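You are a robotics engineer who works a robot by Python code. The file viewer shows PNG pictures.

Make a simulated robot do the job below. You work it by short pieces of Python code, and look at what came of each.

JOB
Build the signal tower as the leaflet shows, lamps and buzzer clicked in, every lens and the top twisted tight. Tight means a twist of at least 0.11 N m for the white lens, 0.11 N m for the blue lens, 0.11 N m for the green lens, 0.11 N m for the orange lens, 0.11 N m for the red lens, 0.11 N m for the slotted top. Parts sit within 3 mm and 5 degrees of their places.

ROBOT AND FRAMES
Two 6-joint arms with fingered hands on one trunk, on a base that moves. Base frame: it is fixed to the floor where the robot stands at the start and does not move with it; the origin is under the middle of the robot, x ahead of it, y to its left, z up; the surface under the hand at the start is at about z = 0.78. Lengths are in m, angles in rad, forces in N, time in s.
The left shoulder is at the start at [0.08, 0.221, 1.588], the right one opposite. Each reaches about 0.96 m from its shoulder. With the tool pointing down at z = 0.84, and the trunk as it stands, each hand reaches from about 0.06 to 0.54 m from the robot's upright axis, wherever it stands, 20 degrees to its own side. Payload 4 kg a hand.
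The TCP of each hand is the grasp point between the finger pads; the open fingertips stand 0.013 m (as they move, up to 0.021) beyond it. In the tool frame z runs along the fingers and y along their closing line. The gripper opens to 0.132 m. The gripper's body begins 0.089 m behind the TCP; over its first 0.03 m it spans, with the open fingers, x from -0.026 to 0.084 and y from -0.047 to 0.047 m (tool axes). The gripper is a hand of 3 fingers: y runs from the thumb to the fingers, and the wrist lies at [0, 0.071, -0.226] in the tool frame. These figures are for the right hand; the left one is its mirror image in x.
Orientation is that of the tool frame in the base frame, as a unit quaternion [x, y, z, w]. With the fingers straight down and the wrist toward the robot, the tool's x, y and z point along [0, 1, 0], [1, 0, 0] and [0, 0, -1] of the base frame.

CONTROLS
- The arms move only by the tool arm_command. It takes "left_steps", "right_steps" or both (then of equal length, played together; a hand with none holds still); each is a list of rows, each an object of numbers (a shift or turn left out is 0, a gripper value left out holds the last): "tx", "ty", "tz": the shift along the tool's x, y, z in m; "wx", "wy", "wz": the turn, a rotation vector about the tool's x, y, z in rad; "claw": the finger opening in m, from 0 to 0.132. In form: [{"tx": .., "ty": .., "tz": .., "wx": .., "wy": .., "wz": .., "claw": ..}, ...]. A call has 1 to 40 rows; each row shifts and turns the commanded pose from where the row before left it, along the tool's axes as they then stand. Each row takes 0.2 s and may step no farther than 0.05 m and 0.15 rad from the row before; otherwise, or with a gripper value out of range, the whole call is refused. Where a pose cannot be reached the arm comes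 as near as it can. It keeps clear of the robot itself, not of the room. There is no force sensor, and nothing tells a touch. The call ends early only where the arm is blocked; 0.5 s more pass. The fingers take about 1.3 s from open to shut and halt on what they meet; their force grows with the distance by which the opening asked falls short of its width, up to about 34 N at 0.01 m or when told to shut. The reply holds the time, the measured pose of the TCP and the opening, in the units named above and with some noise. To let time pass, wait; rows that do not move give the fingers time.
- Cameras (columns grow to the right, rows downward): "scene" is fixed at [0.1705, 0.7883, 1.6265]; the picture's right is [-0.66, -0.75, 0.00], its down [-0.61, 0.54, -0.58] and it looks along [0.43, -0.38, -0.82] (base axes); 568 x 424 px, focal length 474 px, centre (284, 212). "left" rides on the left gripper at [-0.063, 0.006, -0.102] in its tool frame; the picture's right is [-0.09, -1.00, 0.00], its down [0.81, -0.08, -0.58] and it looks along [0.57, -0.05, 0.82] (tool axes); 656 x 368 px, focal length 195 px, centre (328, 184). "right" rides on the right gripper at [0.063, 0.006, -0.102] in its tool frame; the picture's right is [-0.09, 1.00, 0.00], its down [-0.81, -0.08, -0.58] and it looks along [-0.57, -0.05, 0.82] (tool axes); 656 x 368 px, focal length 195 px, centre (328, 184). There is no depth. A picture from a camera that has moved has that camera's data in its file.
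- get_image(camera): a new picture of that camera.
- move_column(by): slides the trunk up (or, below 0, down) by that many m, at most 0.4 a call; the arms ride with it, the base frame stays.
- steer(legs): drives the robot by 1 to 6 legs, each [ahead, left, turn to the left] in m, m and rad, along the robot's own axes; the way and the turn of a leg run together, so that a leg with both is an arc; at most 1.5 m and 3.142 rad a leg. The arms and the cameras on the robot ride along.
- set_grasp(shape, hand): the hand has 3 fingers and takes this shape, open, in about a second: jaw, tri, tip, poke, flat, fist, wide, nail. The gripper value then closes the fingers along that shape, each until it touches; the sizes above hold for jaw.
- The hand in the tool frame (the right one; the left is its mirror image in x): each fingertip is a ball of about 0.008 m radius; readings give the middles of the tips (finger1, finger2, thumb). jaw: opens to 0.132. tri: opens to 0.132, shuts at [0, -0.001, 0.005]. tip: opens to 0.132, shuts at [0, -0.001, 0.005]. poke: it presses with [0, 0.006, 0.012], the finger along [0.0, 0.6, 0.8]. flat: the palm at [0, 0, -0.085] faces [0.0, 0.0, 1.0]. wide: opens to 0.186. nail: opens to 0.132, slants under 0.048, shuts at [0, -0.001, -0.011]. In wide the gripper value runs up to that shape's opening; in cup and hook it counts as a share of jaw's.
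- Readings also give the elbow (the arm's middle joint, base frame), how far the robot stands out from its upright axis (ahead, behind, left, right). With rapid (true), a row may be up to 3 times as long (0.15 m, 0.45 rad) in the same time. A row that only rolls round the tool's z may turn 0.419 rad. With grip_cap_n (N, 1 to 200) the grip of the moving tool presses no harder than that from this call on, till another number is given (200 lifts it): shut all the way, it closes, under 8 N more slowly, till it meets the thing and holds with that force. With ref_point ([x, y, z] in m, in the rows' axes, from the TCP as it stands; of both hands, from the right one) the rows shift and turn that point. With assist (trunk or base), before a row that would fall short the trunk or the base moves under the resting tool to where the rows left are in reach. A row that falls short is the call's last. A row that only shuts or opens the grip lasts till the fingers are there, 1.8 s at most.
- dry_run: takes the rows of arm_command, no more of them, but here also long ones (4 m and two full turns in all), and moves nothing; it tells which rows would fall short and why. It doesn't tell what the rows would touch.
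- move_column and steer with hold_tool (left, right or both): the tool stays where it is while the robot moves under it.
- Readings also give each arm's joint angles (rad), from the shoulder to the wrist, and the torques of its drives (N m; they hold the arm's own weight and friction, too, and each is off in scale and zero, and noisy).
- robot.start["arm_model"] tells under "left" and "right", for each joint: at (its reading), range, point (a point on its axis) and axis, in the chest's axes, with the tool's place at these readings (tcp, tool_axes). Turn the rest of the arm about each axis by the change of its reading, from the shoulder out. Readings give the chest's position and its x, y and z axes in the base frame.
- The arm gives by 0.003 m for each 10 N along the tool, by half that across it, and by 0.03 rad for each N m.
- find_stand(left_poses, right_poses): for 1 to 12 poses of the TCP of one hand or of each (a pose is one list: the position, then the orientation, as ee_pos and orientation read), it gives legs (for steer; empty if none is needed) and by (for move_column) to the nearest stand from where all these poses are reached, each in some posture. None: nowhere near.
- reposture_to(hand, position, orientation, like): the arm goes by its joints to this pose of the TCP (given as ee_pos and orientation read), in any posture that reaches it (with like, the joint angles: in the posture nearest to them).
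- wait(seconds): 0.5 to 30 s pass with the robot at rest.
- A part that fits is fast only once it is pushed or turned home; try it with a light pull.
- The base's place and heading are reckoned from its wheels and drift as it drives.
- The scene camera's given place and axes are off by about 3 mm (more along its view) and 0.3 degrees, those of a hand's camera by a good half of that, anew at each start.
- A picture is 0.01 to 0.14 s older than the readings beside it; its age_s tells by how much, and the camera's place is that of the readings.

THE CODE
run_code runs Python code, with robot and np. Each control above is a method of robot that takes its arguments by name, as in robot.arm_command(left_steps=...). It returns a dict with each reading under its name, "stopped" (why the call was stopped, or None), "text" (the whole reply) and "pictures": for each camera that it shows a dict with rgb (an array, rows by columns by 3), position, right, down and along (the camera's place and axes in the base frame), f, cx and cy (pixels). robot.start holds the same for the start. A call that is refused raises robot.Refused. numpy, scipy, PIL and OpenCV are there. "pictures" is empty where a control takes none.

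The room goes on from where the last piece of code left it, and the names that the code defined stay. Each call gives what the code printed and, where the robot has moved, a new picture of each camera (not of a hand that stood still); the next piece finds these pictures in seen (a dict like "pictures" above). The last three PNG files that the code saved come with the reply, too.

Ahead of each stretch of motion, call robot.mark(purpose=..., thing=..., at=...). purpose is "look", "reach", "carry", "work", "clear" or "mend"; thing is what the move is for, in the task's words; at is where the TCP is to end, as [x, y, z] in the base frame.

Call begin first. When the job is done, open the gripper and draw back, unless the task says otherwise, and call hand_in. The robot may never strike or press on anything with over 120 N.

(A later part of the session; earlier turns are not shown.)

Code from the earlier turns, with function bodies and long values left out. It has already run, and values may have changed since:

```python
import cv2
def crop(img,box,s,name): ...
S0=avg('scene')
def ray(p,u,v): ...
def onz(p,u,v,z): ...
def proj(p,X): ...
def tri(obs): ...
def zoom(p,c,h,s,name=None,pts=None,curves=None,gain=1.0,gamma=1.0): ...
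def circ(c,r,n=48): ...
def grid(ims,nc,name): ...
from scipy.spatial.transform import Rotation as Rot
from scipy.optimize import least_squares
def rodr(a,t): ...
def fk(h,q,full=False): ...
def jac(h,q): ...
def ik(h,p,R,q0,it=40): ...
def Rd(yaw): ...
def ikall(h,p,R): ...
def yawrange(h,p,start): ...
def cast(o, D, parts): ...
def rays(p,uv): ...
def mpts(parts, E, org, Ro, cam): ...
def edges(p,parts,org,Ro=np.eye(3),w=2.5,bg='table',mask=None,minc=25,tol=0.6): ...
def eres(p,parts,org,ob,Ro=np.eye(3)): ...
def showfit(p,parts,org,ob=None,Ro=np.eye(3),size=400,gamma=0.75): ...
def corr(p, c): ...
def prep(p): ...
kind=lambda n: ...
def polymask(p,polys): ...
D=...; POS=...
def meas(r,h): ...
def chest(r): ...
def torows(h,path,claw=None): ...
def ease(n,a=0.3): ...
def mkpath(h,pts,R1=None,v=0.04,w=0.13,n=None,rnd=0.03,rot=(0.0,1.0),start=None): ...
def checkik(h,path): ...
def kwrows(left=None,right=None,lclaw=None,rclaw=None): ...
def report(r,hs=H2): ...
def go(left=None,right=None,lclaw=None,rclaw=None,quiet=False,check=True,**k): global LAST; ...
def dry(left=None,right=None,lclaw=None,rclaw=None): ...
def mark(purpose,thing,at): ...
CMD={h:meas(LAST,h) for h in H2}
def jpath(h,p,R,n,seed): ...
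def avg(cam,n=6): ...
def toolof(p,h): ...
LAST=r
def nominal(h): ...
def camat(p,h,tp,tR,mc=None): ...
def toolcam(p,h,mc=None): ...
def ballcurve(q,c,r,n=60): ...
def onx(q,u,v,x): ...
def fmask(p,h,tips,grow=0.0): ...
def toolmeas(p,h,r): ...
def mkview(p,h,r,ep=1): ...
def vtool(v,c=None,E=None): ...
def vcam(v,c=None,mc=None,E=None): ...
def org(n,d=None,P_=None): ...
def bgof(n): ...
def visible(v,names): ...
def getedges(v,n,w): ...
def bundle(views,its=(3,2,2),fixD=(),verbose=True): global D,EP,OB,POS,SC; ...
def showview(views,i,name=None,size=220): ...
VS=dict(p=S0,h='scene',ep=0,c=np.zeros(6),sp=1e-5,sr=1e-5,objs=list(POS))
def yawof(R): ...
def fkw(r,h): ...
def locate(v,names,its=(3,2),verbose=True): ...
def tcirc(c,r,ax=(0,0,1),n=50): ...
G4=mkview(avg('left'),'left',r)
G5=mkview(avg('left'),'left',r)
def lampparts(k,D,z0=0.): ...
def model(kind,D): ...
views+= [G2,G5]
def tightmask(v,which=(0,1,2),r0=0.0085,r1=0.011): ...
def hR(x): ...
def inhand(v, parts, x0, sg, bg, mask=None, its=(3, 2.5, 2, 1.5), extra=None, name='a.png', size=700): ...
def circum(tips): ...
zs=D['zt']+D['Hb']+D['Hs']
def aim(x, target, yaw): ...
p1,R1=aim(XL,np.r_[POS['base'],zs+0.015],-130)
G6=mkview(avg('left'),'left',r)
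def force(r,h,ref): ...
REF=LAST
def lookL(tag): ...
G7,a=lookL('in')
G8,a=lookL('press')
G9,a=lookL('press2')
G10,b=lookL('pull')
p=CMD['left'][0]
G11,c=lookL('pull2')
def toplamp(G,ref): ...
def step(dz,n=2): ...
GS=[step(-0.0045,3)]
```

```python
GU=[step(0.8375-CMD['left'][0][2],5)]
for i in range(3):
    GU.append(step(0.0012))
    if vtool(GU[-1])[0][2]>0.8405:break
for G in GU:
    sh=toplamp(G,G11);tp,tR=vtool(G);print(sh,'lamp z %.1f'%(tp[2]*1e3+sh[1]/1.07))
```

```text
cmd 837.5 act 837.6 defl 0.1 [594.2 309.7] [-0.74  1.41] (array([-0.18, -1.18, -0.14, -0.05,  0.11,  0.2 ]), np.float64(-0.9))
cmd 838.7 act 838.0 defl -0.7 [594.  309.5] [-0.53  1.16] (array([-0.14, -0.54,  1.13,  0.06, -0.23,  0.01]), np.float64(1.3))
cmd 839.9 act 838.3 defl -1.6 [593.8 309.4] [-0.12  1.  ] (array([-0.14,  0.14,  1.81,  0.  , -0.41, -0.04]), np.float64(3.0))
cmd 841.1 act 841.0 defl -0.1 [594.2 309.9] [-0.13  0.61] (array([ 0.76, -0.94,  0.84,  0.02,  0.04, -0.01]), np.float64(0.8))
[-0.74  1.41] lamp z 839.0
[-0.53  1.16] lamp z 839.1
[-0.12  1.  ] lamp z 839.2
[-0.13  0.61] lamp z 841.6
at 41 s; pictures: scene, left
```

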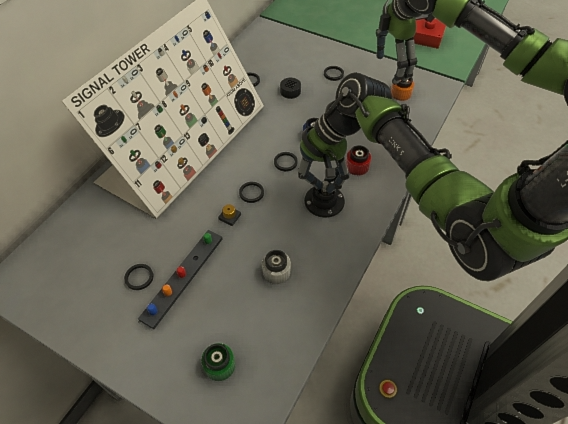

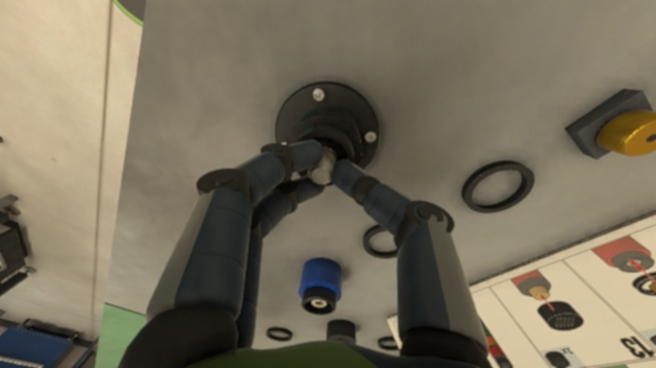

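```python
mark('work','white lamp',CMD['left'][0]-[0,0,0.004])
G=step(0.8305-CMD['left'][0][2],5);sh=toplamp(G,G11);print('lamp z %.1f'%(vtool(G)[0][2]*1e3+sh[1]/1.07))
p,R=CMD['left']
mark('clear','white lamp',p+[0,0,0.04])
pa=mkpath('left',[np.r_[p[:2],0.8360]],n=2)
r=go(left=pa+[pa[-1]],lclaw=[None,None,0.030],quiet=True)
G12=mkview(avg('left'),'left',r);print(r['left_fingertips'])
tp,tR=locate(G12,['base','r2','buz','blue','top','r5'])
x,a=inhand(G12,lampparts('lwhite',D),np.r_[tR.T@(np.r_[POS['base'],zs]-tp),np.radians(4),np.radians(1)],[.0005,.0005,.003,.02,.02],'grey',tightmask(G12,(0,2)),size=600)
print((tp+tR@x[:3]-np.r_[POS['base'],zs])*1e3,(tR@hR(x))[:,2])
CMD['left']=(CMD['left'][0]+[0.0005,0.001,0.0003],CMD['left'][1])
RLl=Rd(-150);RRr=Rd(165)
tl=np.r_[POS['white'],0.875];tr=np.r_[POS['r4'],0.83]-RRr@[0,0.0005,0]
p=CMD['left'][0]
pl=mkpath('left',[p+[0,0,0.065],tl+[0,0,0.02],tl],RLl,rot=(0.15,1),v=0.035);pr=mkpath('right',[tr],RRr,n=len(pl))
dry(pl,pr)
```

```text
cmd 830.5 act 836.9 defl 6.4 [594.3 309.7] [-0.84  1.91] (array([ 1.65, -4.5 , -3.8 ,  0.46,  0.6 ,  0.29]), np.float64(-10.1))
lamp z 838.7
[[-0.0117, 0.025, 0.0053], [0.0124, 0.0237, 0.0046], [-0.0006, -0.0257, 0.0052]]
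locate [ 0.5  0.6  0.6 -0.4  1.2 -0.1] {'base': 99, 'r2': 163, 'buz': 34, 'blue': 175, 'top': 17, 'r5': 0} med 0.11
inhand mm [-4.3  2.8  9.8] tilt deg [ 4.7 -3.7] sd [0.5 0.2 0.7] [0.6 0.9] n 118 med 0.17
[-3.28134824  3.4869649   6.20406763] [ 0.05625061 -0.06545865  0.99626856]
11 left ok margin 0.19 j6 end [-0.09 -0.18  1.83 -0.21 -0.98 -2.81]
11 right ok margin 0.39 j6 end [ 0.2  -0.14  1.66 -0.33 -0.89 -2.61]
every row is in reach
left fingertips at the last pose, as now bent (base frame): [[0.5, 0.5, 0.87], [0.513, 0.48, 0.87], [0.55, 0.516, 0.87]]
right fingertips at the last pose, as now bent (base frame): [[0.651, 0.002, 0.825], [0.657, 0.025, 0.825], [0.745, -0.011, 0.826]]
at 44 s; pictures: scene, left, a.png
```

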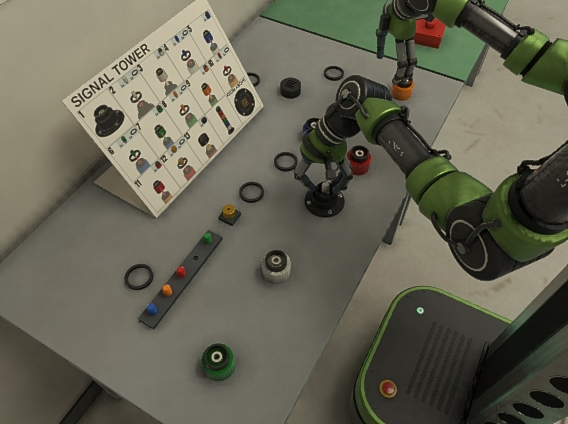

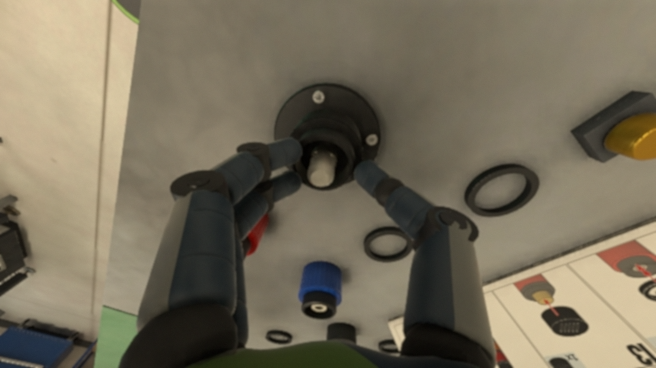

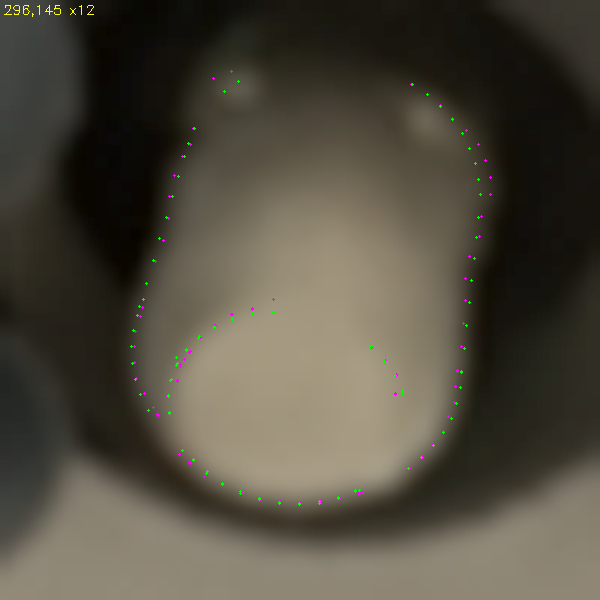

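```python
mark('reach','ring',tr-[0,0,0.036])
r=go(pl,pr,lclaw=[None]*3+[0.082]*(len(pl)-3),rclaw=0.074,grip_cap_n=8)
A1=mkview(avg('left'),'left',r);A2=mkview(avg('right'),'right',r)
locate(A1,['white','base','r2','r3','buz','red','lgreen']);locate(A2,['r4','r5','blue','orange','top','r3','r2'])
for A in (A1,A2):
    tp,tR=vtool(A);print((tp-CMD[A['h']][0])*1e3,Rot.from_matrix(tR@CMD[A['h']][1].T).as_rotvec()*1e3)
T=np.r_[POS['base'],zs]
cv=[circ(T,.008),circ(T+[0,0,.016],.008),circ(T+[0,0,.0197],.0056),circ(T+[0,0,.0025],.0213)]
q=vcam(A1);Ssc=avg('scene');qs=vcam(dict(VS,p=Ssc))
grid([zoom(q,proj(q,T),30,10,curves=cv,gamma=0.7),zoom(qs,proj(qs,T),20,15,curves=cv,gamma=0.7)],2,'a.png')
```

```text
t 46.4 chest [0.1657, 0.1574, 1.4867]
left pos [0.5274 0.5011 0.8739] err mm [-0.7 -1.5 -1.1] rot mrad [ 5.2 -3.   4.4] w 0.0827 tq [-0.62, 4.68, 0.25, 6.89, -0.2, 0.48, -0.08]
right pos [ 0.6994 -0.0007  0.8304] err mm [-0.7 -2.3  0.4] rot mrad [ 0.7  5.6 -4.8] w 0.0747 tq [0.28, 8.21, -0.01, 8.58, -0.29, 0.77, 0.18]
locate [-0.1 -0.1  0.2  0.2  0.4  1.6] {'white': 220, 'base': 126, 'r2': 123, 'r3': 110, 'buz': 0, 'red': 89, 'lgreen': 48} med 0.17
locate [ 0.3  0.9  0.2 -0.9 -0.3  1.7] {'r4': 1, 'r5': 177, 'blue': 149, 'orange': 89, 'top': 0, 'r3': 73, 'r2': 14} med 0.19
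[-2.00619331 -1.17424202 -0.4313613 ] [ 5.62930627 -2.3608124   4.74975173]
[0.25036533 0.19894437 0.45897998] [ 0.93087601  6.19836867 -2.9055273 ]
at 46 s; pictures: scene, right, left, a.png
```

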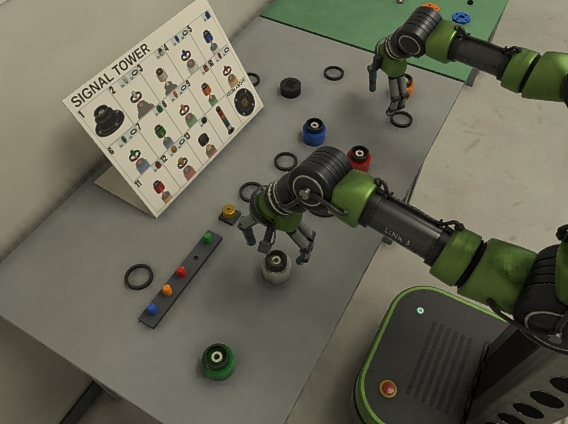

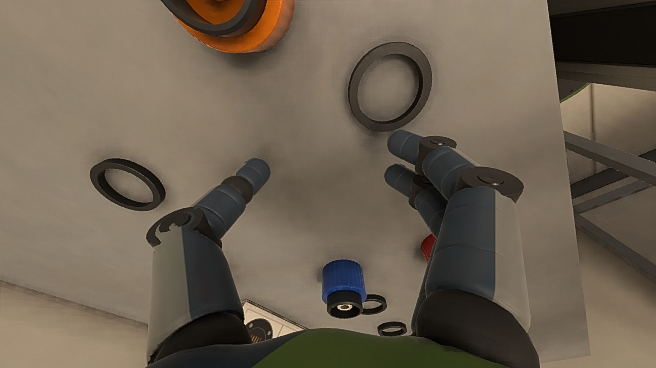

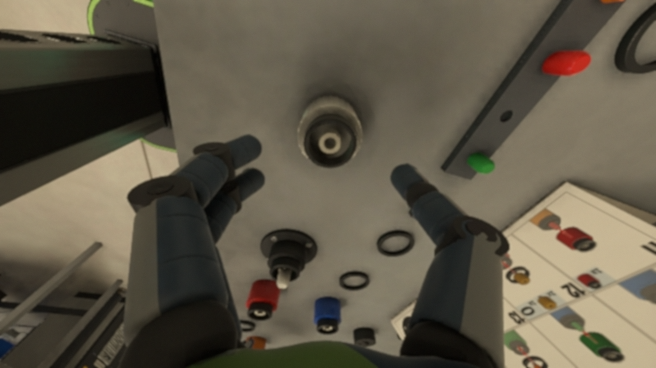

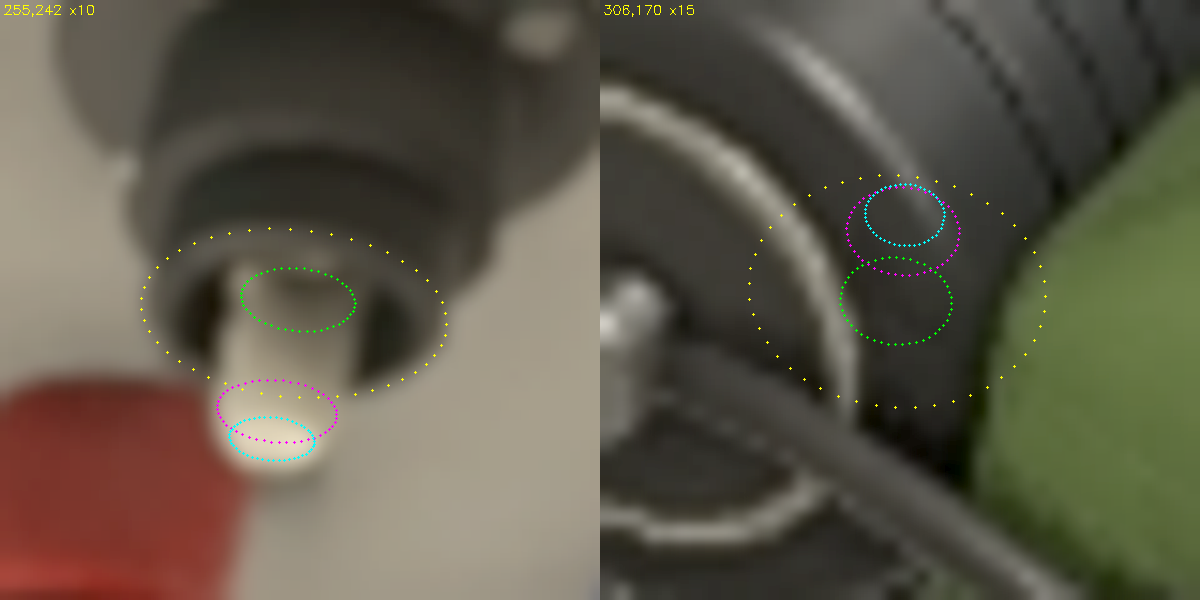

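```python
def refit(v,n,guess=None,its=(4,3,2),store=True):
    q=vcam(v);x=np.array(POS[n] if guess is None else guess[:2],float);parts=model(kind(n),D)
    for w in its:
        ob=edges(q,parts,[*x,D['zt']],w=w,bg=bgof(n))
        if len(ob[0])<10: return None
        s=least_squares(lambda x:eres(q,parts,[*x,D['zt']],ob),x,x_scale=1e-3,loss='cauchy',f_scale=0.5);x=s.x
    print(n,x.round(4),'moved mm',((x-POS[n])*1e3).round(1),len(ob[0]),np.median(np.abs(s.fun)).round(2))
    if store:POS[n]=x
    return x
OLD=dict(POS)
refit(A2,'r4',onz(vcam(A2),389,86,0.785))
VS2=dict(VS,p=Ssc);Ssc['mask']=None
print(onz(vcam(VS2),402,119.5,0.785))
for n in ('orange','r5','blue'):refit(A2,n,store=False)
for n in ('r5','blue','top','green','r1','lred','lorange','lblue'):refit(VS2,n,its=(2,2),store=False)
print(LAST['text'])
grid([zoom(S0,(390,100),50,6),zoom(Ssc,(390,100),50,6)],2,'a.png')
```

```text
r4 [ 0.6469 -0.0183] moved mm [-52.7 -20. ] 171 0.2
[ 0.64346823 -0.01824586  0.785     ]
orange [ 0.7127 -0.0966] moved mm [0. 0.] 93 0.29
r5 [ 0.8899 -0.0205] moved mm [ 0.1 -0. ] 177 0.33
blue [0.7476 0.19  ] moved mm [-0.2 -0.7] 160 0.21
r5 [ 0.8898 -0.0207] moved mm [-0.  -0.2] 74 0.12
blue [0.7477 0.1909] moved mm [-0.1  0.2] 98 0.17
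top [0.9153 0.1174] moved mm [-0.2  0.3] 53 0.07
green [0.4525 0.7022] moved mm [-0.1 -0. ] 129 0.23
r1 [0.7009 0.7173] moved mm [0.2 0.2] 105 0.1
lred [0.641  0.6509] moved mm [-0.8 -0.3] 51 0.17
lorange [0.627  0.6935] moved mm [-0.  -0.2] 50 0.2
lblue [0.612  0.7362] moved mm [-0.7 -0.4] 43 0.32
clock: 46.4
left_ee_pos: [0.5274, 0.5011, 0.8739]
left_orientation: [0.867, -0.498, 0.0, -0.003]
left_width: 0.0827
left_shape: jaw
left_fingertips: [[-0.0121, 0.0481, 0.0047], [0.0116, 0.049, 0.0057], [0.0001, -0.0494, 0.0041]]
left_joint angles: [-0.106, -0.199, 0.0, 1.847, -0.229, -0.976, -2.789]
left_joint torques: [-0.62, 4.68, 0.25, 6.89, -0.2, 0.48, -0.08]
left_elbow: [0.1283, 0.383, 1.1122]
right_ee_pos: [0.6994, -0.0007, 0.8304]
right_orientation: [-0.607, 0.795, 0.002, -0.002]
right_width: 0.0747
right_shape: jaw
right_fingertips: [[0.0117, 0.046, 0.0048], [-0.0117, 0.045, 0.0048], [-0.0002, -0.0466, 0.0042]]
right_joint angles: [0.211, -0.154, 0.0, 1.677, -0.323, -0.895, -2.621]
right_joint torques: [0.28, 8.21, -0.01, 8.58, -0.29, 0.77, 0.18]
right_elbow: [0.2951, -0.0282, 1.1126]
left joints allow a turn about the tool's z of: [0.0, -1.745]
right joints allow a turn about the tool's z of: [1.92, -0.175]
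trunk travel left (down, up): [-0.74, 0.1]
robot x, y, heading: [0.1663, 0.1573, 0.346]
stands out: [0.533, 0.29, 0.3, 0.403]
chest position: [0.1657, 0.1574, 1.4867]
chest axes: [[0.9416, 0.3368, -0.0014], [-0.3368, 0.9416, 0.0002], [0.0013, 0.0003, 1.0]]
at 46 s; pictures: a.png
```

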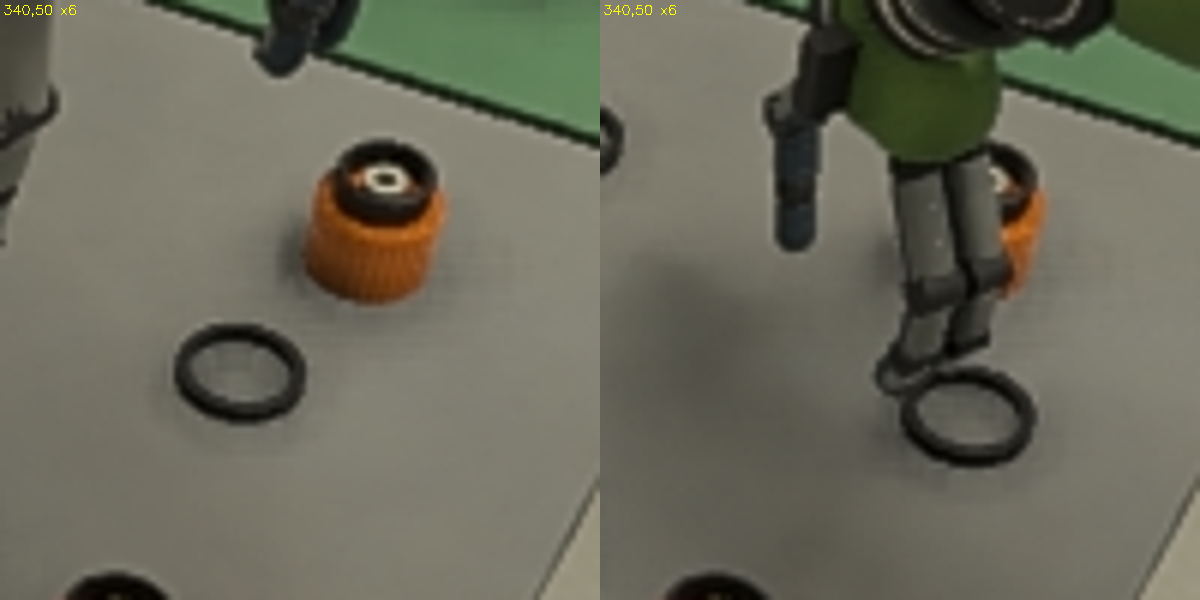

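```python
for v in views: v['objs']=[n for n in v['objs'] if n not in('r4',)]
locate(A2,['r4','r5','blue','orange','r3'])
CMD['right']=vtool(A2);CMD['left']=vtool(A1)
tr=np.r_[POS['r4'],0.7942]-RRr@[0,0.0005,0]
mark('reach','ring',tr)
r=go(right=mkpath('right',[tr+[0,0,0.028],tr],RRr,v=0.018,rnd=0.02))
A3=mkview(avg('right'),'right',r)
tp,tR=locate(A3,['r4','r5','blue','orange']);print((tp-tr)*1e3,Rot.from_matrix(tR@RRr.T).as_rotvec()*1e3,r['right_fingertips'])
refit(A3,'r4',store=False)
grid([showfit(vcam(A3),model('ring',D),org('r4'),size=800)],1,'a.png')
```

```text
locate [ 0.3  1.  -0.1 -0.7 -1.6  1.5] {'r4': 171, 'r5': 177, 'blue': 150, 'orange': 95, 'r3': 73} med 0.17
t 48.2 chest [0.1653, 0.1573, 1.4868]
right pos [ 0.6455 -0.0193  0.7944] err mm [-1.9 -0.9  0.2] rot mrad [-2.8  0.4  2.4] w 0.0747 tq [0.74, 5.63, -0.14, 7.92, -0.09, 0.62, 0.12]
locate [ 1.   0.6  0.   3.9  0.6 -0. ] {'r4': 183, 'r5': 168, 'blue': 47, 'orange': 157} med 0.2
[0.46976118 0.11884088 0.68932121] [-0.51602445  2.12513671  4.14130218] [[0.0117, 0.046, 0.0048], [-0.0117, 0.045, 0.0048], [-0.0002, -0.0466, 0.0042]]
r4 [ 0.6467 -0.0184] moved mm [-0.2 -0.1] 183 0.16
at 48 s; pictures: scene, right, a.png
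```

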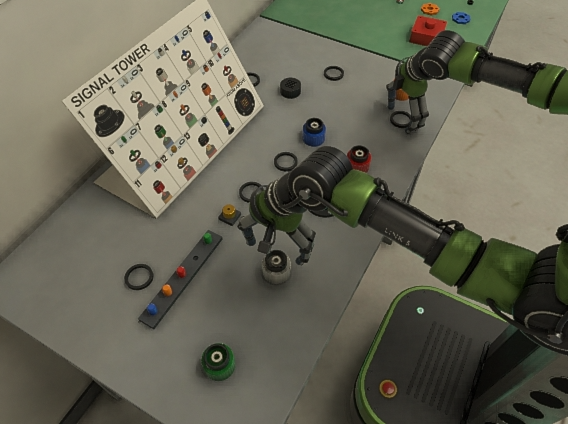

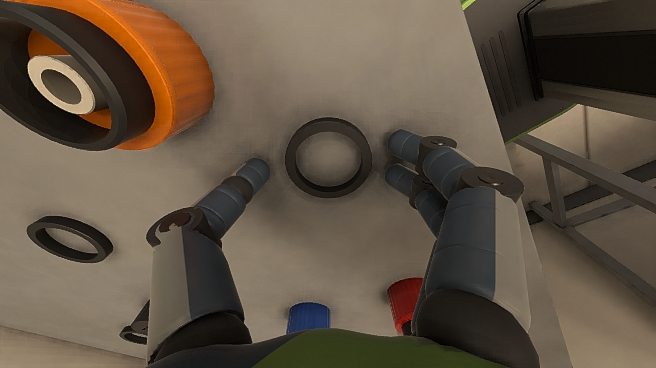

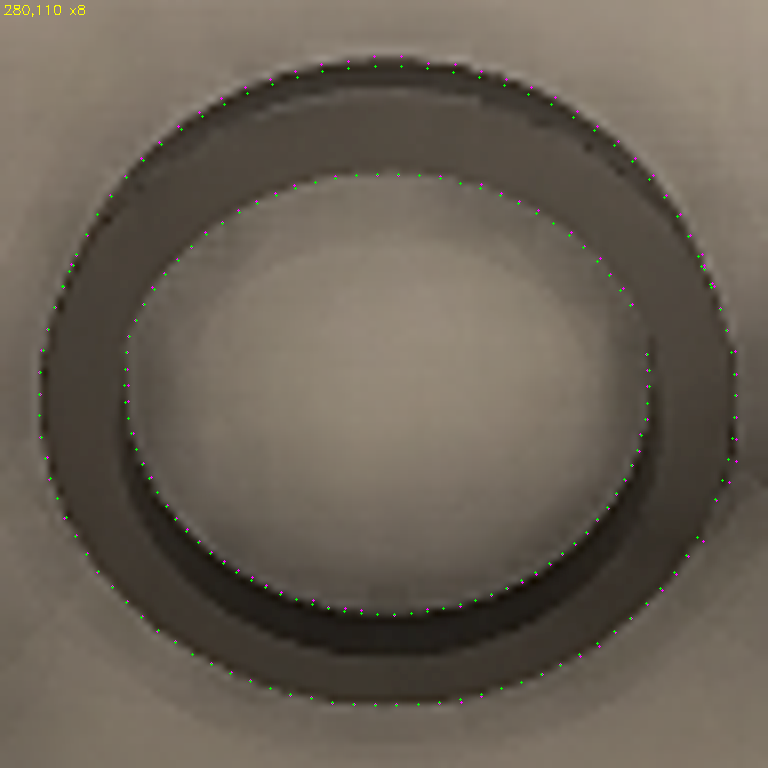

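```python
CMD['right']=(tp,tR)
tr[2]=0.7932
pa=mkpath('right',[tr],RRr,n=2)
r=go(right=pa+[pa[-1]],rclaw=[0.066,0.064,0.0],grip_cap_n=6)
print(r['right_fingertips'],circum(r['right_fingertips']))
A4=mkview(avg('right'),'right',r);tp,tR=locate(A4,['r5','blue','orange']);print((tp-tr)*1e3)
x,a=inhand(A4,model('ring',D),[0,0,tp[2]-D['zt'],0,0],[.003,.003,.003,.05,.05],'table',tightmask(A4),size=700)
```

```text
t 49.3 chest [0.1638, 0.1583, 1.4875]
right pos [ 0.6438 -0.0189  0.7954] err mm [-3.6 -0.5  2.2] rot mrad [ 0.4  2.8 -2. ] w 0.0551 tq [1.06, 7.26, -0.39, 8.0, -0.41, 1.41, 0.22]
[[0.012, 0.0386, 0.0051], [-0.0123, 0.039, 0.0056], [0.001, -0.0327, 0.0041]] (array([-0.00072178,  0.00406416]), np.float64(0.03680445635880996))
locate [0.7 1.1 0.1 2.2 2.5 1.1] {'r5': 167, 'blue': 47, 'orange': 158} med 0.2
[-2.69905894  0.83477921  1.81707433]
inhand mm [ 0.8  3.8 13.6] tilt deg [0.1 0.1] sd [0.2 0.1 0.3] [0.4 0.5] n 168 med 0.1
at 50 s; pictures: scene, right, a.png
```

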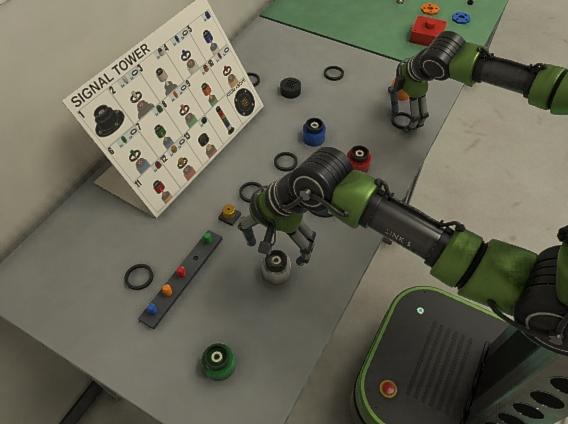

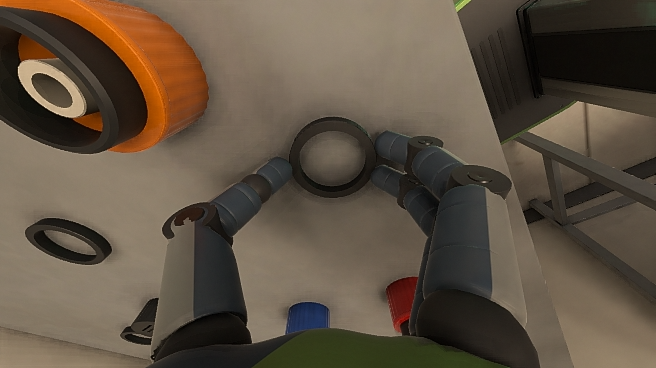

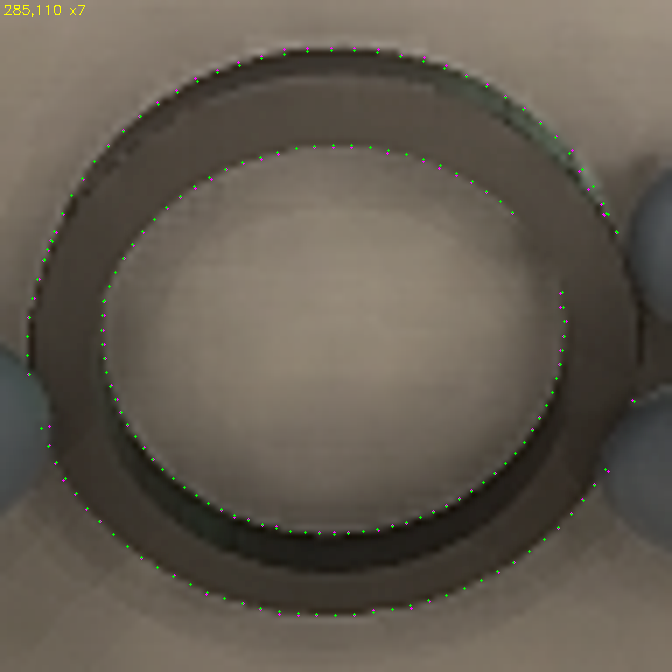

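```python
p=CMD['right'][0]
mark('carry','ring',np.r_[POS['base'],0.825])
pa=[(p+[0,0,z],RRr) for z in (0.001,0.002,0.003,0.006,0.012,0.022,0.034)]
r=go(right=pa,rclaw=0.0)
print(r['right_fingertips'],circum(r['right_fingertips']))
A5=mkview(avg('right'),'right',r);tp,tR=locate(A5,['r5','blue','orange']);print((tp-CMD['right'][0])*1e3)
XR,a=inhand(A5,model('ring',D),x,[.003,.003,.003,.05,.05],'table',tightmask(A5),size=700)
```

```text
t 51.6 chest [0.1662, 0.1566, 1.4871]
right pos [ 0.6446 -0.0193  0.825 ] err mm [-2.8 -0.9 -2.2] rot mrad [ -1.5 -11.2  -4.8] w 0.0249 tq [0.46, 5.63, -0.37, 9.46, -0.23, 0.63, 0.14]
[[0.0118, 0.0215, 0.0059], [-0.0119, 0.0207, 0.0057], [0.0, -0.0223, 0.0042]] (array([0.00062779, 0.00102037]), np.float64(0.0233288148174135))
locate [ 1.9  0.1 -0.2  2.  -0.3  1.4] {'r5': 169, 'blue': 103, 'orange': 255} med 0.2
[-0.24800248 -0.69354969 -1.9281518 ]
inhand mm [ 0.2  4.2 15.2] tilt deg [0.4 1.3] sd [0.8 0.4 1.8] [2.4 2.4] n 8 med 0.07
at 52 s; pictures: scene, right, a.png
```

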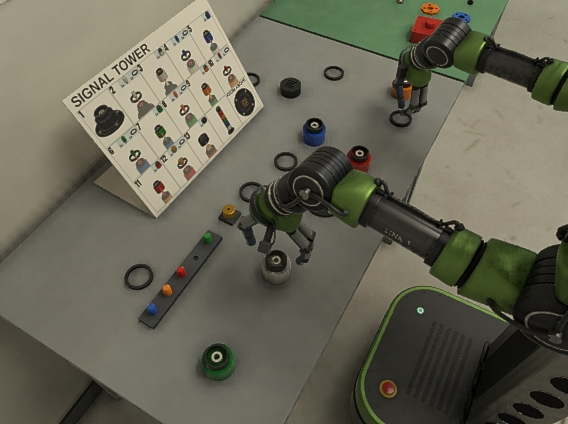

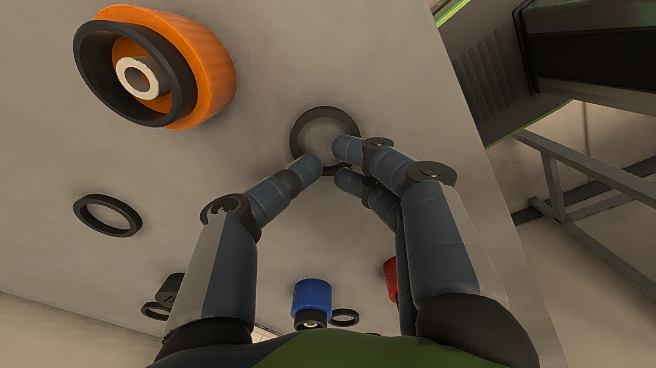

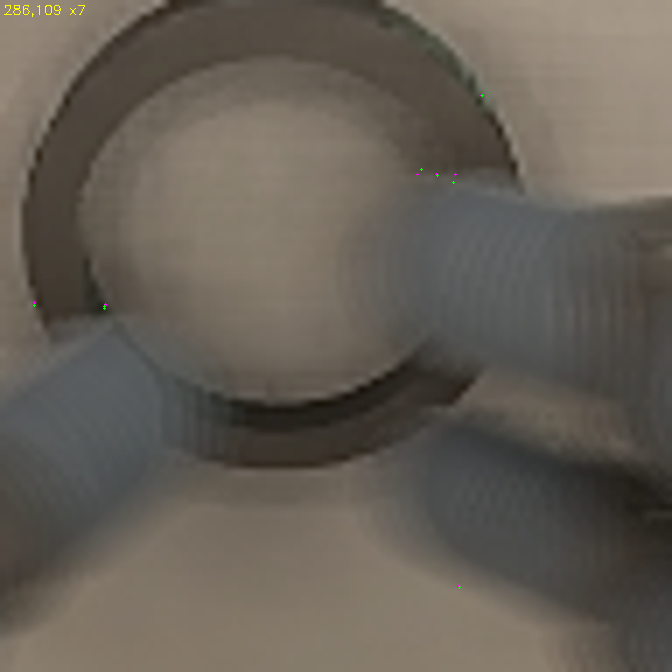

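```python
A5b=mkview(avg('right'),'right',LAST);A5b['tips']=np.array([[.012,.008,.005],[-.012,.008,.005],[0,-.009,.004]]);A5b['p']['mask']=fmask(A5b['p'],'right',A5b['tips'])|A5['p']['mask']
tp,tR=locate(A5b,['r5','blue','orange'])
g=vtool(A4)[0]+vtool(A4)[1]@np.array([0.0008,0.0038,0.0136]);print(g)
refit(A5b,'r4',g)
CMD['right']=(tp,tR)
tr=np.r_[POS['r4'],0.7962]-RRr@[0,0.0005,0]
mark('mend','ring',tr)
r=go(right=[CMD['right']],rclaw=0.068,grip_cap_n=14,quiet=True)
r=go(right=mkpath('right',[tr+[0,0,0.012],tr],RRr,v=0.01,rnd=0.01))
A3=mkview(avg('right'),'right',r)
tp,tR=locate(A3,['r4','r5','blue','orange']);print((tp-tr)*1e3,Rot.from_matrix(tR@RRr.T).as_rotvec()*1e3,r['right_fingertips'])
x,a=inhand(A3,model('ring',D),[0,0,tp[2]-D['zt'],0,0],[.003,.003,.003,.005,.005],'table',tightmask(A3),size=700)
```

```text
locate [ 2.   0.1 -0.1  1.8 -0.4  1.4] {'r5': 169, 'blue': 103, 'orange': 261} med 0.2
[ 0.6407345  -0.01731856  0.78143735]
r4 [ 0.6439 -0.018 ] moved mm [-3.   0.2] 27 0.48
t 54.5 chest [0.1663, 0.1566, 1.4871]
right pos [ 0.6433 -0.0179  0.7958] err mm [-1.1  0.3 -0.4] rot mrad [ 1.2 -1.6  3.6] w 0.0677 tq [0.9, 5.21, -0.32, 8.77, -0.29, 0.77, 0.15]
locate [1.  0.5 1.  2.6 2.4 1.9] {'r4': 34, 'r5': 163, 'blue': 47, 'orange': 140} med 0.25
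[0.13745658 0.79992943 0.69832105] [3.47594289 0.88640802 5.65343176] [[0.0116, 0.0426, 0.0043], [-0.0118, 0.0424, 0.005], [-0.0003, -0.0426, 0.0054]]
inhand mm [ 1.1 -4.9 15.9] tilt deg [-0.1  0.1] sd [0.1 0.1 0.2] [0.2 0.3] n 181 med 0.11
at 54 s; pictures: scene, right, a.png
```

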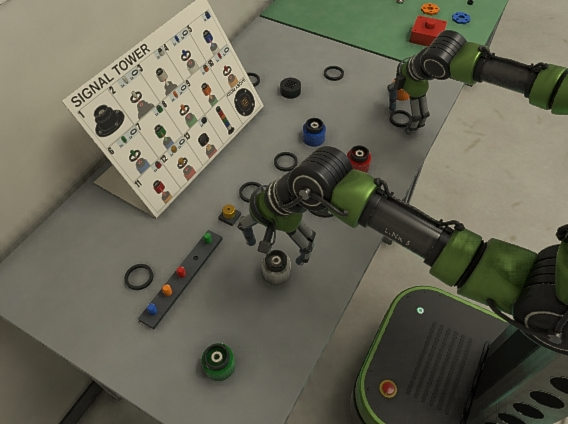

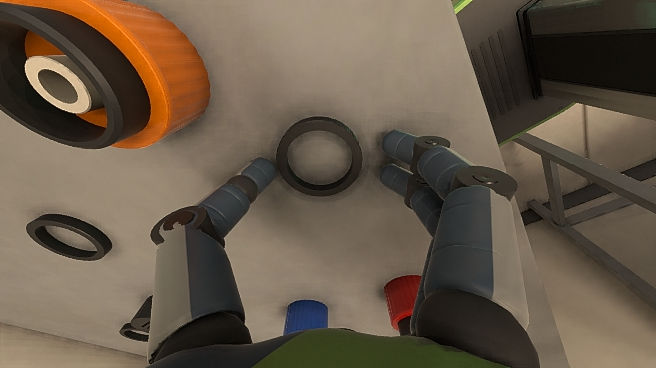

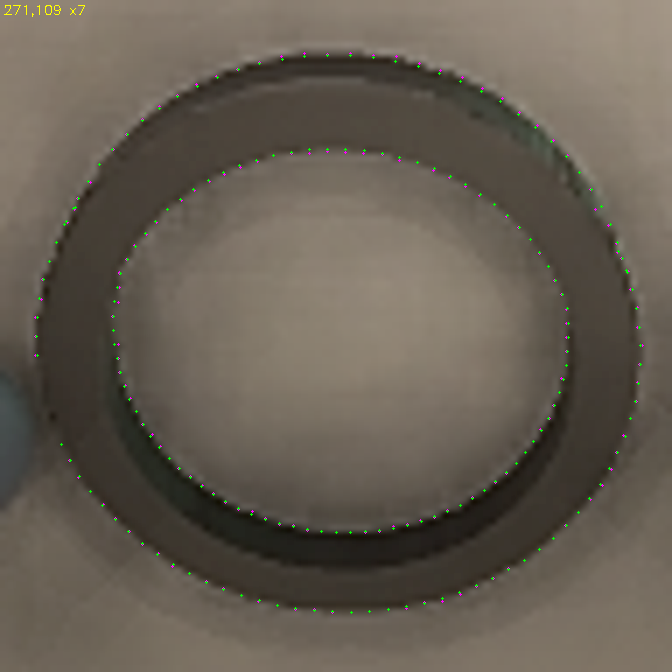

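```python
POS['r4']=(tp+tR@x[:3])[:2]
d=tR@np.array([x[0]-0.0003,x[1]-0.0005,0])+[0,0,-0.0017]
pa=mkpath('right',[CMD['right'][0]+d],n=3)
r=go(right=pa+[pa[-1]],rclaw=[None,None,None,0.0])
print(r['right_fingertips'],circum(r['right_fingertips']))
A4=mkview(avg('right'),'right',r);tp,tR=locate(A4,['r5','blue','orange']);print((tp-CMD['right'][0])*1e3,tp)
x,a=inhand(A4,model('ring',D),[0,0,0.014,0,0],[.003,.003,.003,.05,.05],'table',tightmask(A4),size=700,its=(5,3,2,2))
```

```text
t 56.8 chest [0.1661, 0.1567, 1.4872]
right pos [ 0.6489 -0.0214  0.7953] err mm [-0.5 -1.1  0.8] rot mrad [-0.4 -2.8  3.6] w 0.0456 tq [0.4, 3.76, -0.46, 7.1, -0.11, 0.47, 0.15]
[[0.011, 0.0312, 0.0053], [-0.0122, 0.0314, 0.0045], [0.0009, -0.0293, 0.0028]] (array([-0.00085185,  0.00208552]), np.float64(0.031434368848013025))
locate [1.2 0.8 0.7 2.5 2.7 1.7] {'r5': 168, 'blue': 48, 'orange': 176} med 0.2
[ 1.06259498 -0.04090461  1.92406302] [ 0.65045305 -0.02033236  0.79641221]
inhand mm [-0.   1.6 14.7] tilt deg [-0.7  0.6] sd [0.2 0.1 0.4] [0.4 0.5] n 158 med 0.09
at 57 s; pictures: scene, right, a.png
```

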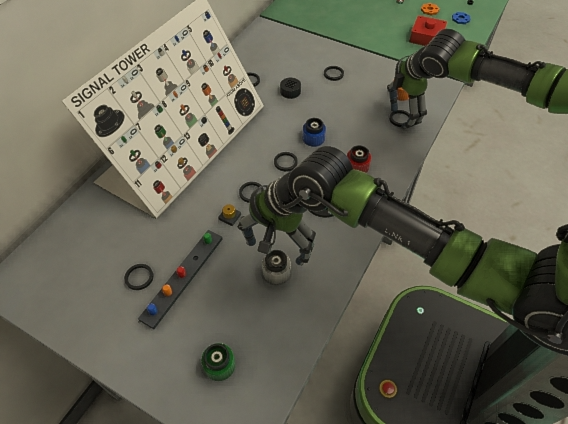

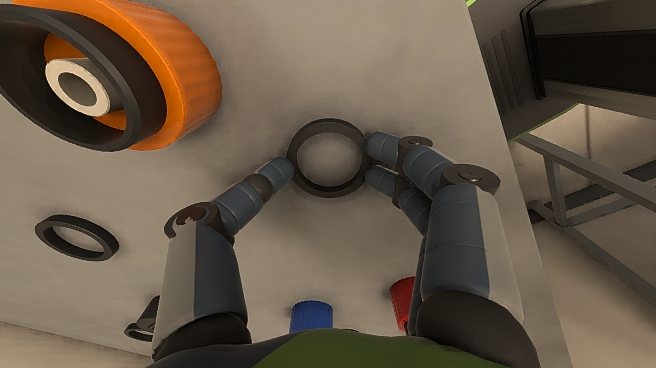

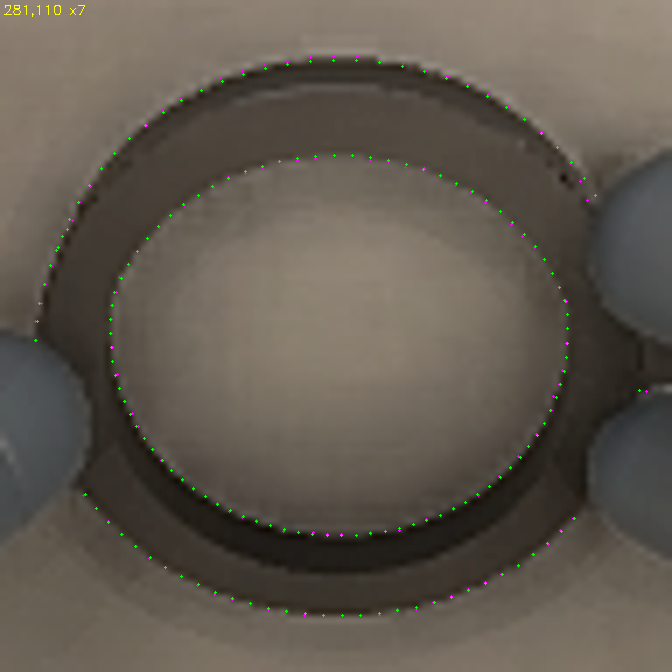

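```python
RT=Rd(165)@Rot.from_rotvec([np.radians(-0.8),0,0]).as_matrix()
ring=(tp+tR@x[:3]);print(ring)
cur=CMD['right'];Rerr=tR@cur[1].T;print(Rot.from_matrix(tR@Rd(165).T).as_rotvec()*1e3)
tr=np.r_[ring[:2],0.7952]-RT@[0,0.0005,0]-[0.001,0,0]
Rc=Rerr.T@RT
r=go(right=[cur],rclaw=0.062,grip_cap_n=14,quiet=True)
r=go(right=mkpath('right',[tr],Rc,n=2))
def ringlook(h,names,x0=None):
    A=mkview(avg(h),h,LAST);tp,tR=locate(A,names);print('hand',tp.round(4),'err',((tp-CMD[h][0])*1e3).round(1),'tips',LAST[h+'_fingertips'],circum(LAST[h+'_fingertips']))
    x,a=inhand(A,model('ring',D),[0,0,0.014,0,0] if x0 is None else x0,[.003,.003,.003,.05,.05],'table',tightmask(A),size=700,its=(8,5,3,2,2))
    print('table normal in tool: tilt deg',np.degrees([ (tR.T@[0,0,1.])[1],-(tR.T@[0,0,1.])[0]]).round(2))
    return A,tp,tR,x
A,tp,tR,x=ringlook('right',['r5','blue','orange'])
```

```text
[ 0.64897376 -0.0198554   0.78174076]
[ 2.62676327 -1.05520641  5.39397508]
t 59.0 chest [0.1664, 0.1566, 1.4871]
right pos [ 0.6475 -0.021   0.796 ] err mm [-1.  -1.   0.8] rot mrad [-2.4 -2.9 -1. ] w 0.0616 tq [0.24, 6.57, -0.09, 9.39, -0.34, 0.6, 0.17]
locate [0.8 0.8 0.  2.7 1.9 1.2] {'r5': 167, 'blue': 48, 'orange': 174} med 0.21
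hand [ 0.6488 -0.0197  0.796 ] err [0.4 0.3 0.9] tips [[0.0118, 0.0395, 0.0046], [-0.0121, 0.0386, 0.005], [-0.0004, -0.0399, 0.0043]] (array([0.00130259, 0.00047567]), np.float64(0.04041155466596753))
inhand mm [ 0.  -0.2 14.7] tilt deg [0.5 0.1] sd [0.2 0.1 0.3] [0.4 0.4] n 178 med 0.09
table normal in tool: tilt deg [ 0.77 -0.07]
at 59 s; pictures: scene, right, a.png
```

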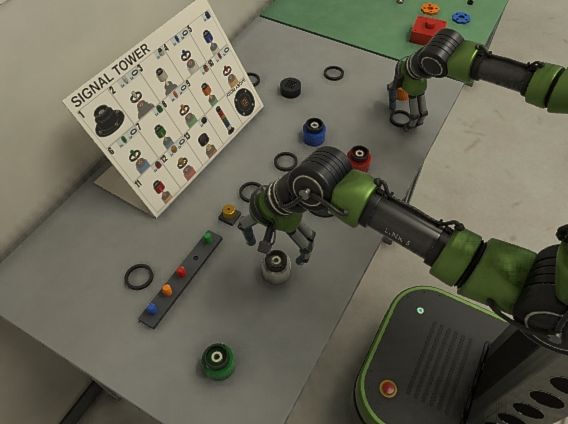

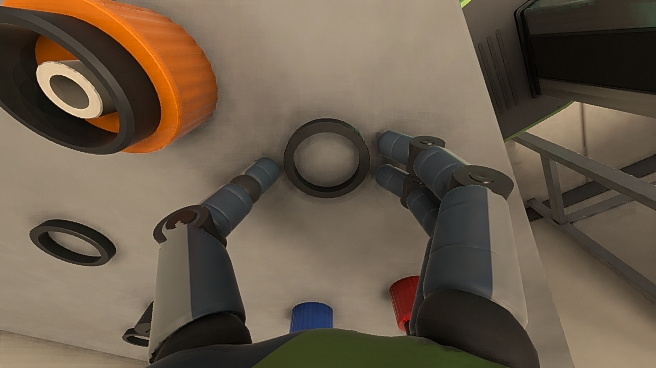

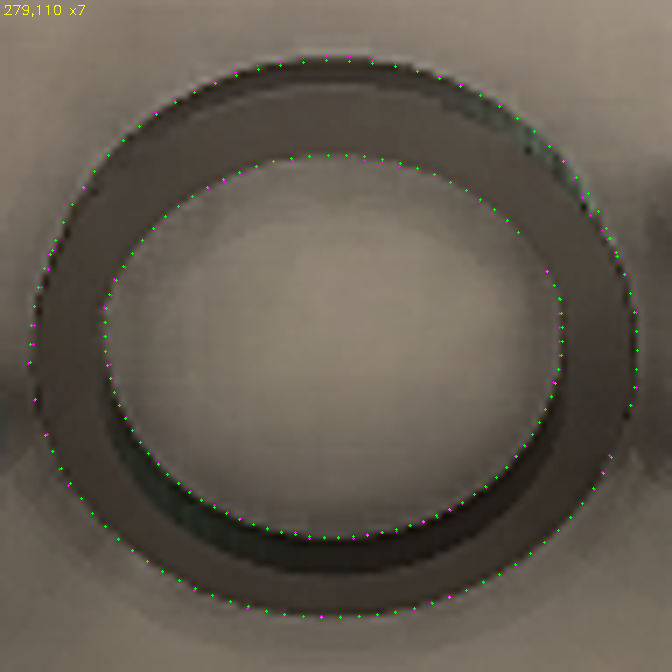

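```python
pa=mkpath('right',[CMD['right'][0]+[0.0004,0,-0.0012]],n=2)
r=go(right=pa+[pa[-1]],rclaw=[0.058,0.058,0.0],grip_cap_n=3)
A,tp,tR,x=ringlook('right',['r5','blue','orange'])
```

```text
t 60.4 chest [0.1664, 0.1566, 1.4871]
right pos [ 0.6478 -0.0214  0.7956] err mm [-1.1 -1.4  1.6] rot mrad [-1.1 -4.5  1.8] w 0.0489 tq [0.81, 5.99, -0.45, 8.17, -0.2, 0.41, 0.14]
locate [0.7 0.8 0.1 1.6 3.4 0.2] {'r5': 167, 'blue': 47, 'orange': 184} med 0.21
hand [ 0.649  -0.0201  0.7957] err [ 0.1 -0.1  1.7] tips [[0.0122, 0.0314, 0.0053], [-0.0116, 0.0323, 0.0059], [0.0007, -0.034, 0.0033]] (array([-0.00090467, -0.00000675]), np.float64(0.034031105274625405))
inhand mm [-0.1  0.6 14.3] tilt deg [0.6 0.1] sd [0.2 0.1 0.4] [0.4 0.5] n 161 med 0.1
table normal in tool: tilt deg [ 0.79 -0.14]
at 60 s; pictures: scene, right, a.png
```

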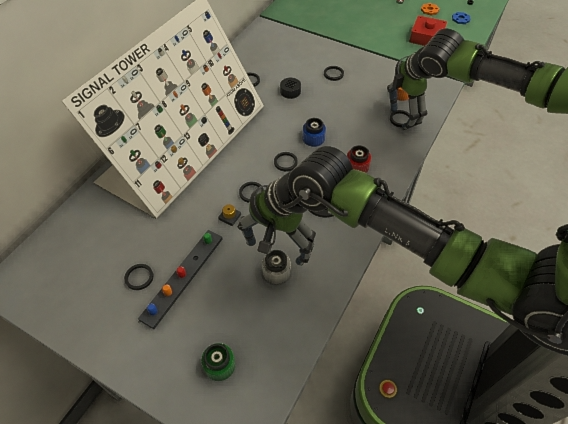

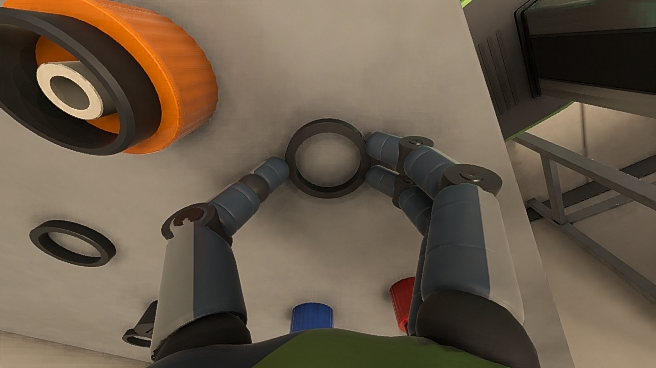

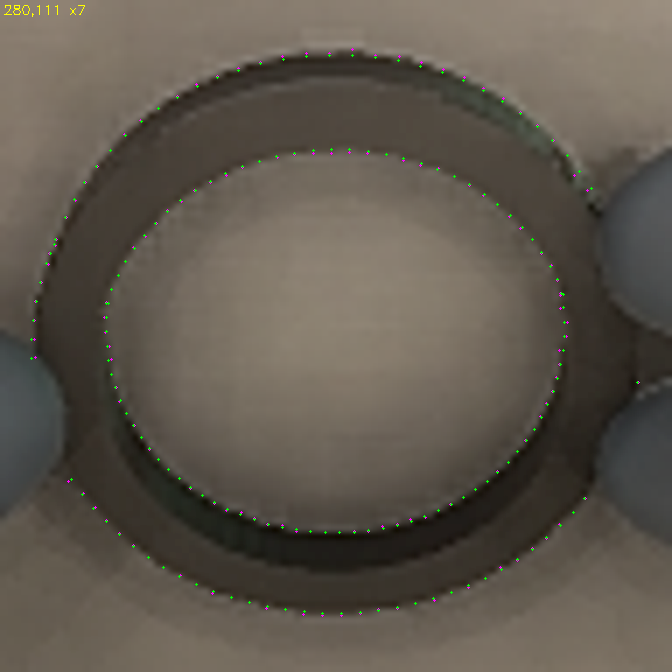

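```python
p,R=CMD['right']
mark('carry','ring',np.r_[POS['base'],0.825])
r=go(right=[(p+[0,0,z],R) for z in (0.002,0.005,0.009,0.014)])
A,tp,tR,x=ringlook('right',['r5','blue','orange'])
```

```text
t 61.8 chest [0.1663, 0.1566, 1.4871]
right pos [ 0.6482 -0.0195  0.8088] err mm [-0.7  0.5  0.8] rot mrad [-3.6 -1.3  1.9] w 0.0445 tq [0.83, 5.93, -0.38, 9.51, -0.25, 0.62, 0.12]
locate [ 1.3  0.3 -0.3  3.1  0.3  0.4] {'r5': 171, 'blue': 59, 'orange': 215} med 0.22
hand [ 0.65   -0.019   0.8086] err [1.1 1.  0.6] tips [[0.0124, 0.0303, 0.0049], [-0.012, 0.0297, 0.0049], [-0.0003, -0.0308, 0.0038]] (array([0.00091762, 0.0008168 ]), np.float64(0.031640233568408706))
inhand mm [-0.1  2.5 16.9] tilt deg [ 7.2 -0.6] sd [0.2 0.1 0.4] [0.5 0.5] n 150 med 0.11
table normal in tool: tilt deg [ 0.75 -0.  ]
at 62 s; pictures: scene, right, a.png
```

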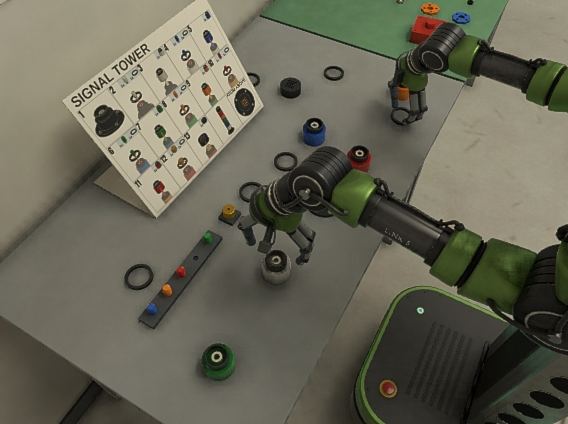

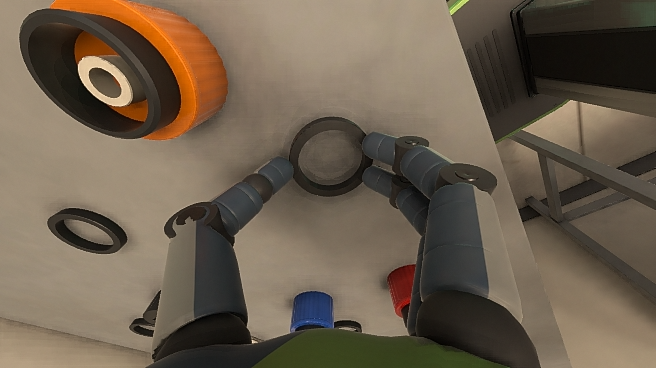

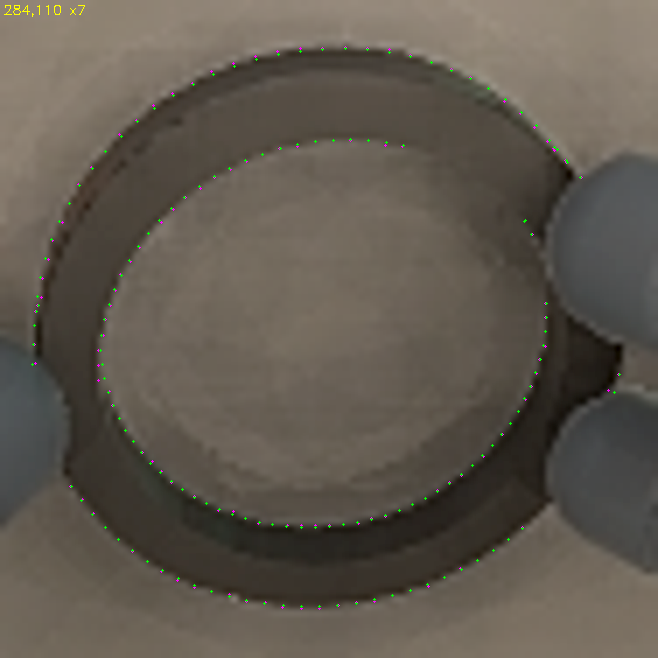

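```python
r=robot.get_image(camera='right');print(r['text'])
A=mkview(avg('right'),'right',LAST)
grid([zoom(A['p'],(330,160),80,6,gamma=0.7)],1,'a.png')
x2,a=inhand(A,model('ring',D),x,[.005,.005,.01,.1,.1],'table',tightmask(A),size=700,its=(8,5,3,2,2),name='b.png')
```

```text
taken
inhand mm [-0.1  2.5 17. ] tilt deg [ 7.2 -0.7] sd [0.2 0.1 0.4] [0.5 0.5] n 150 med 0.1
at 62 s; pictures: a.png, b.png
```

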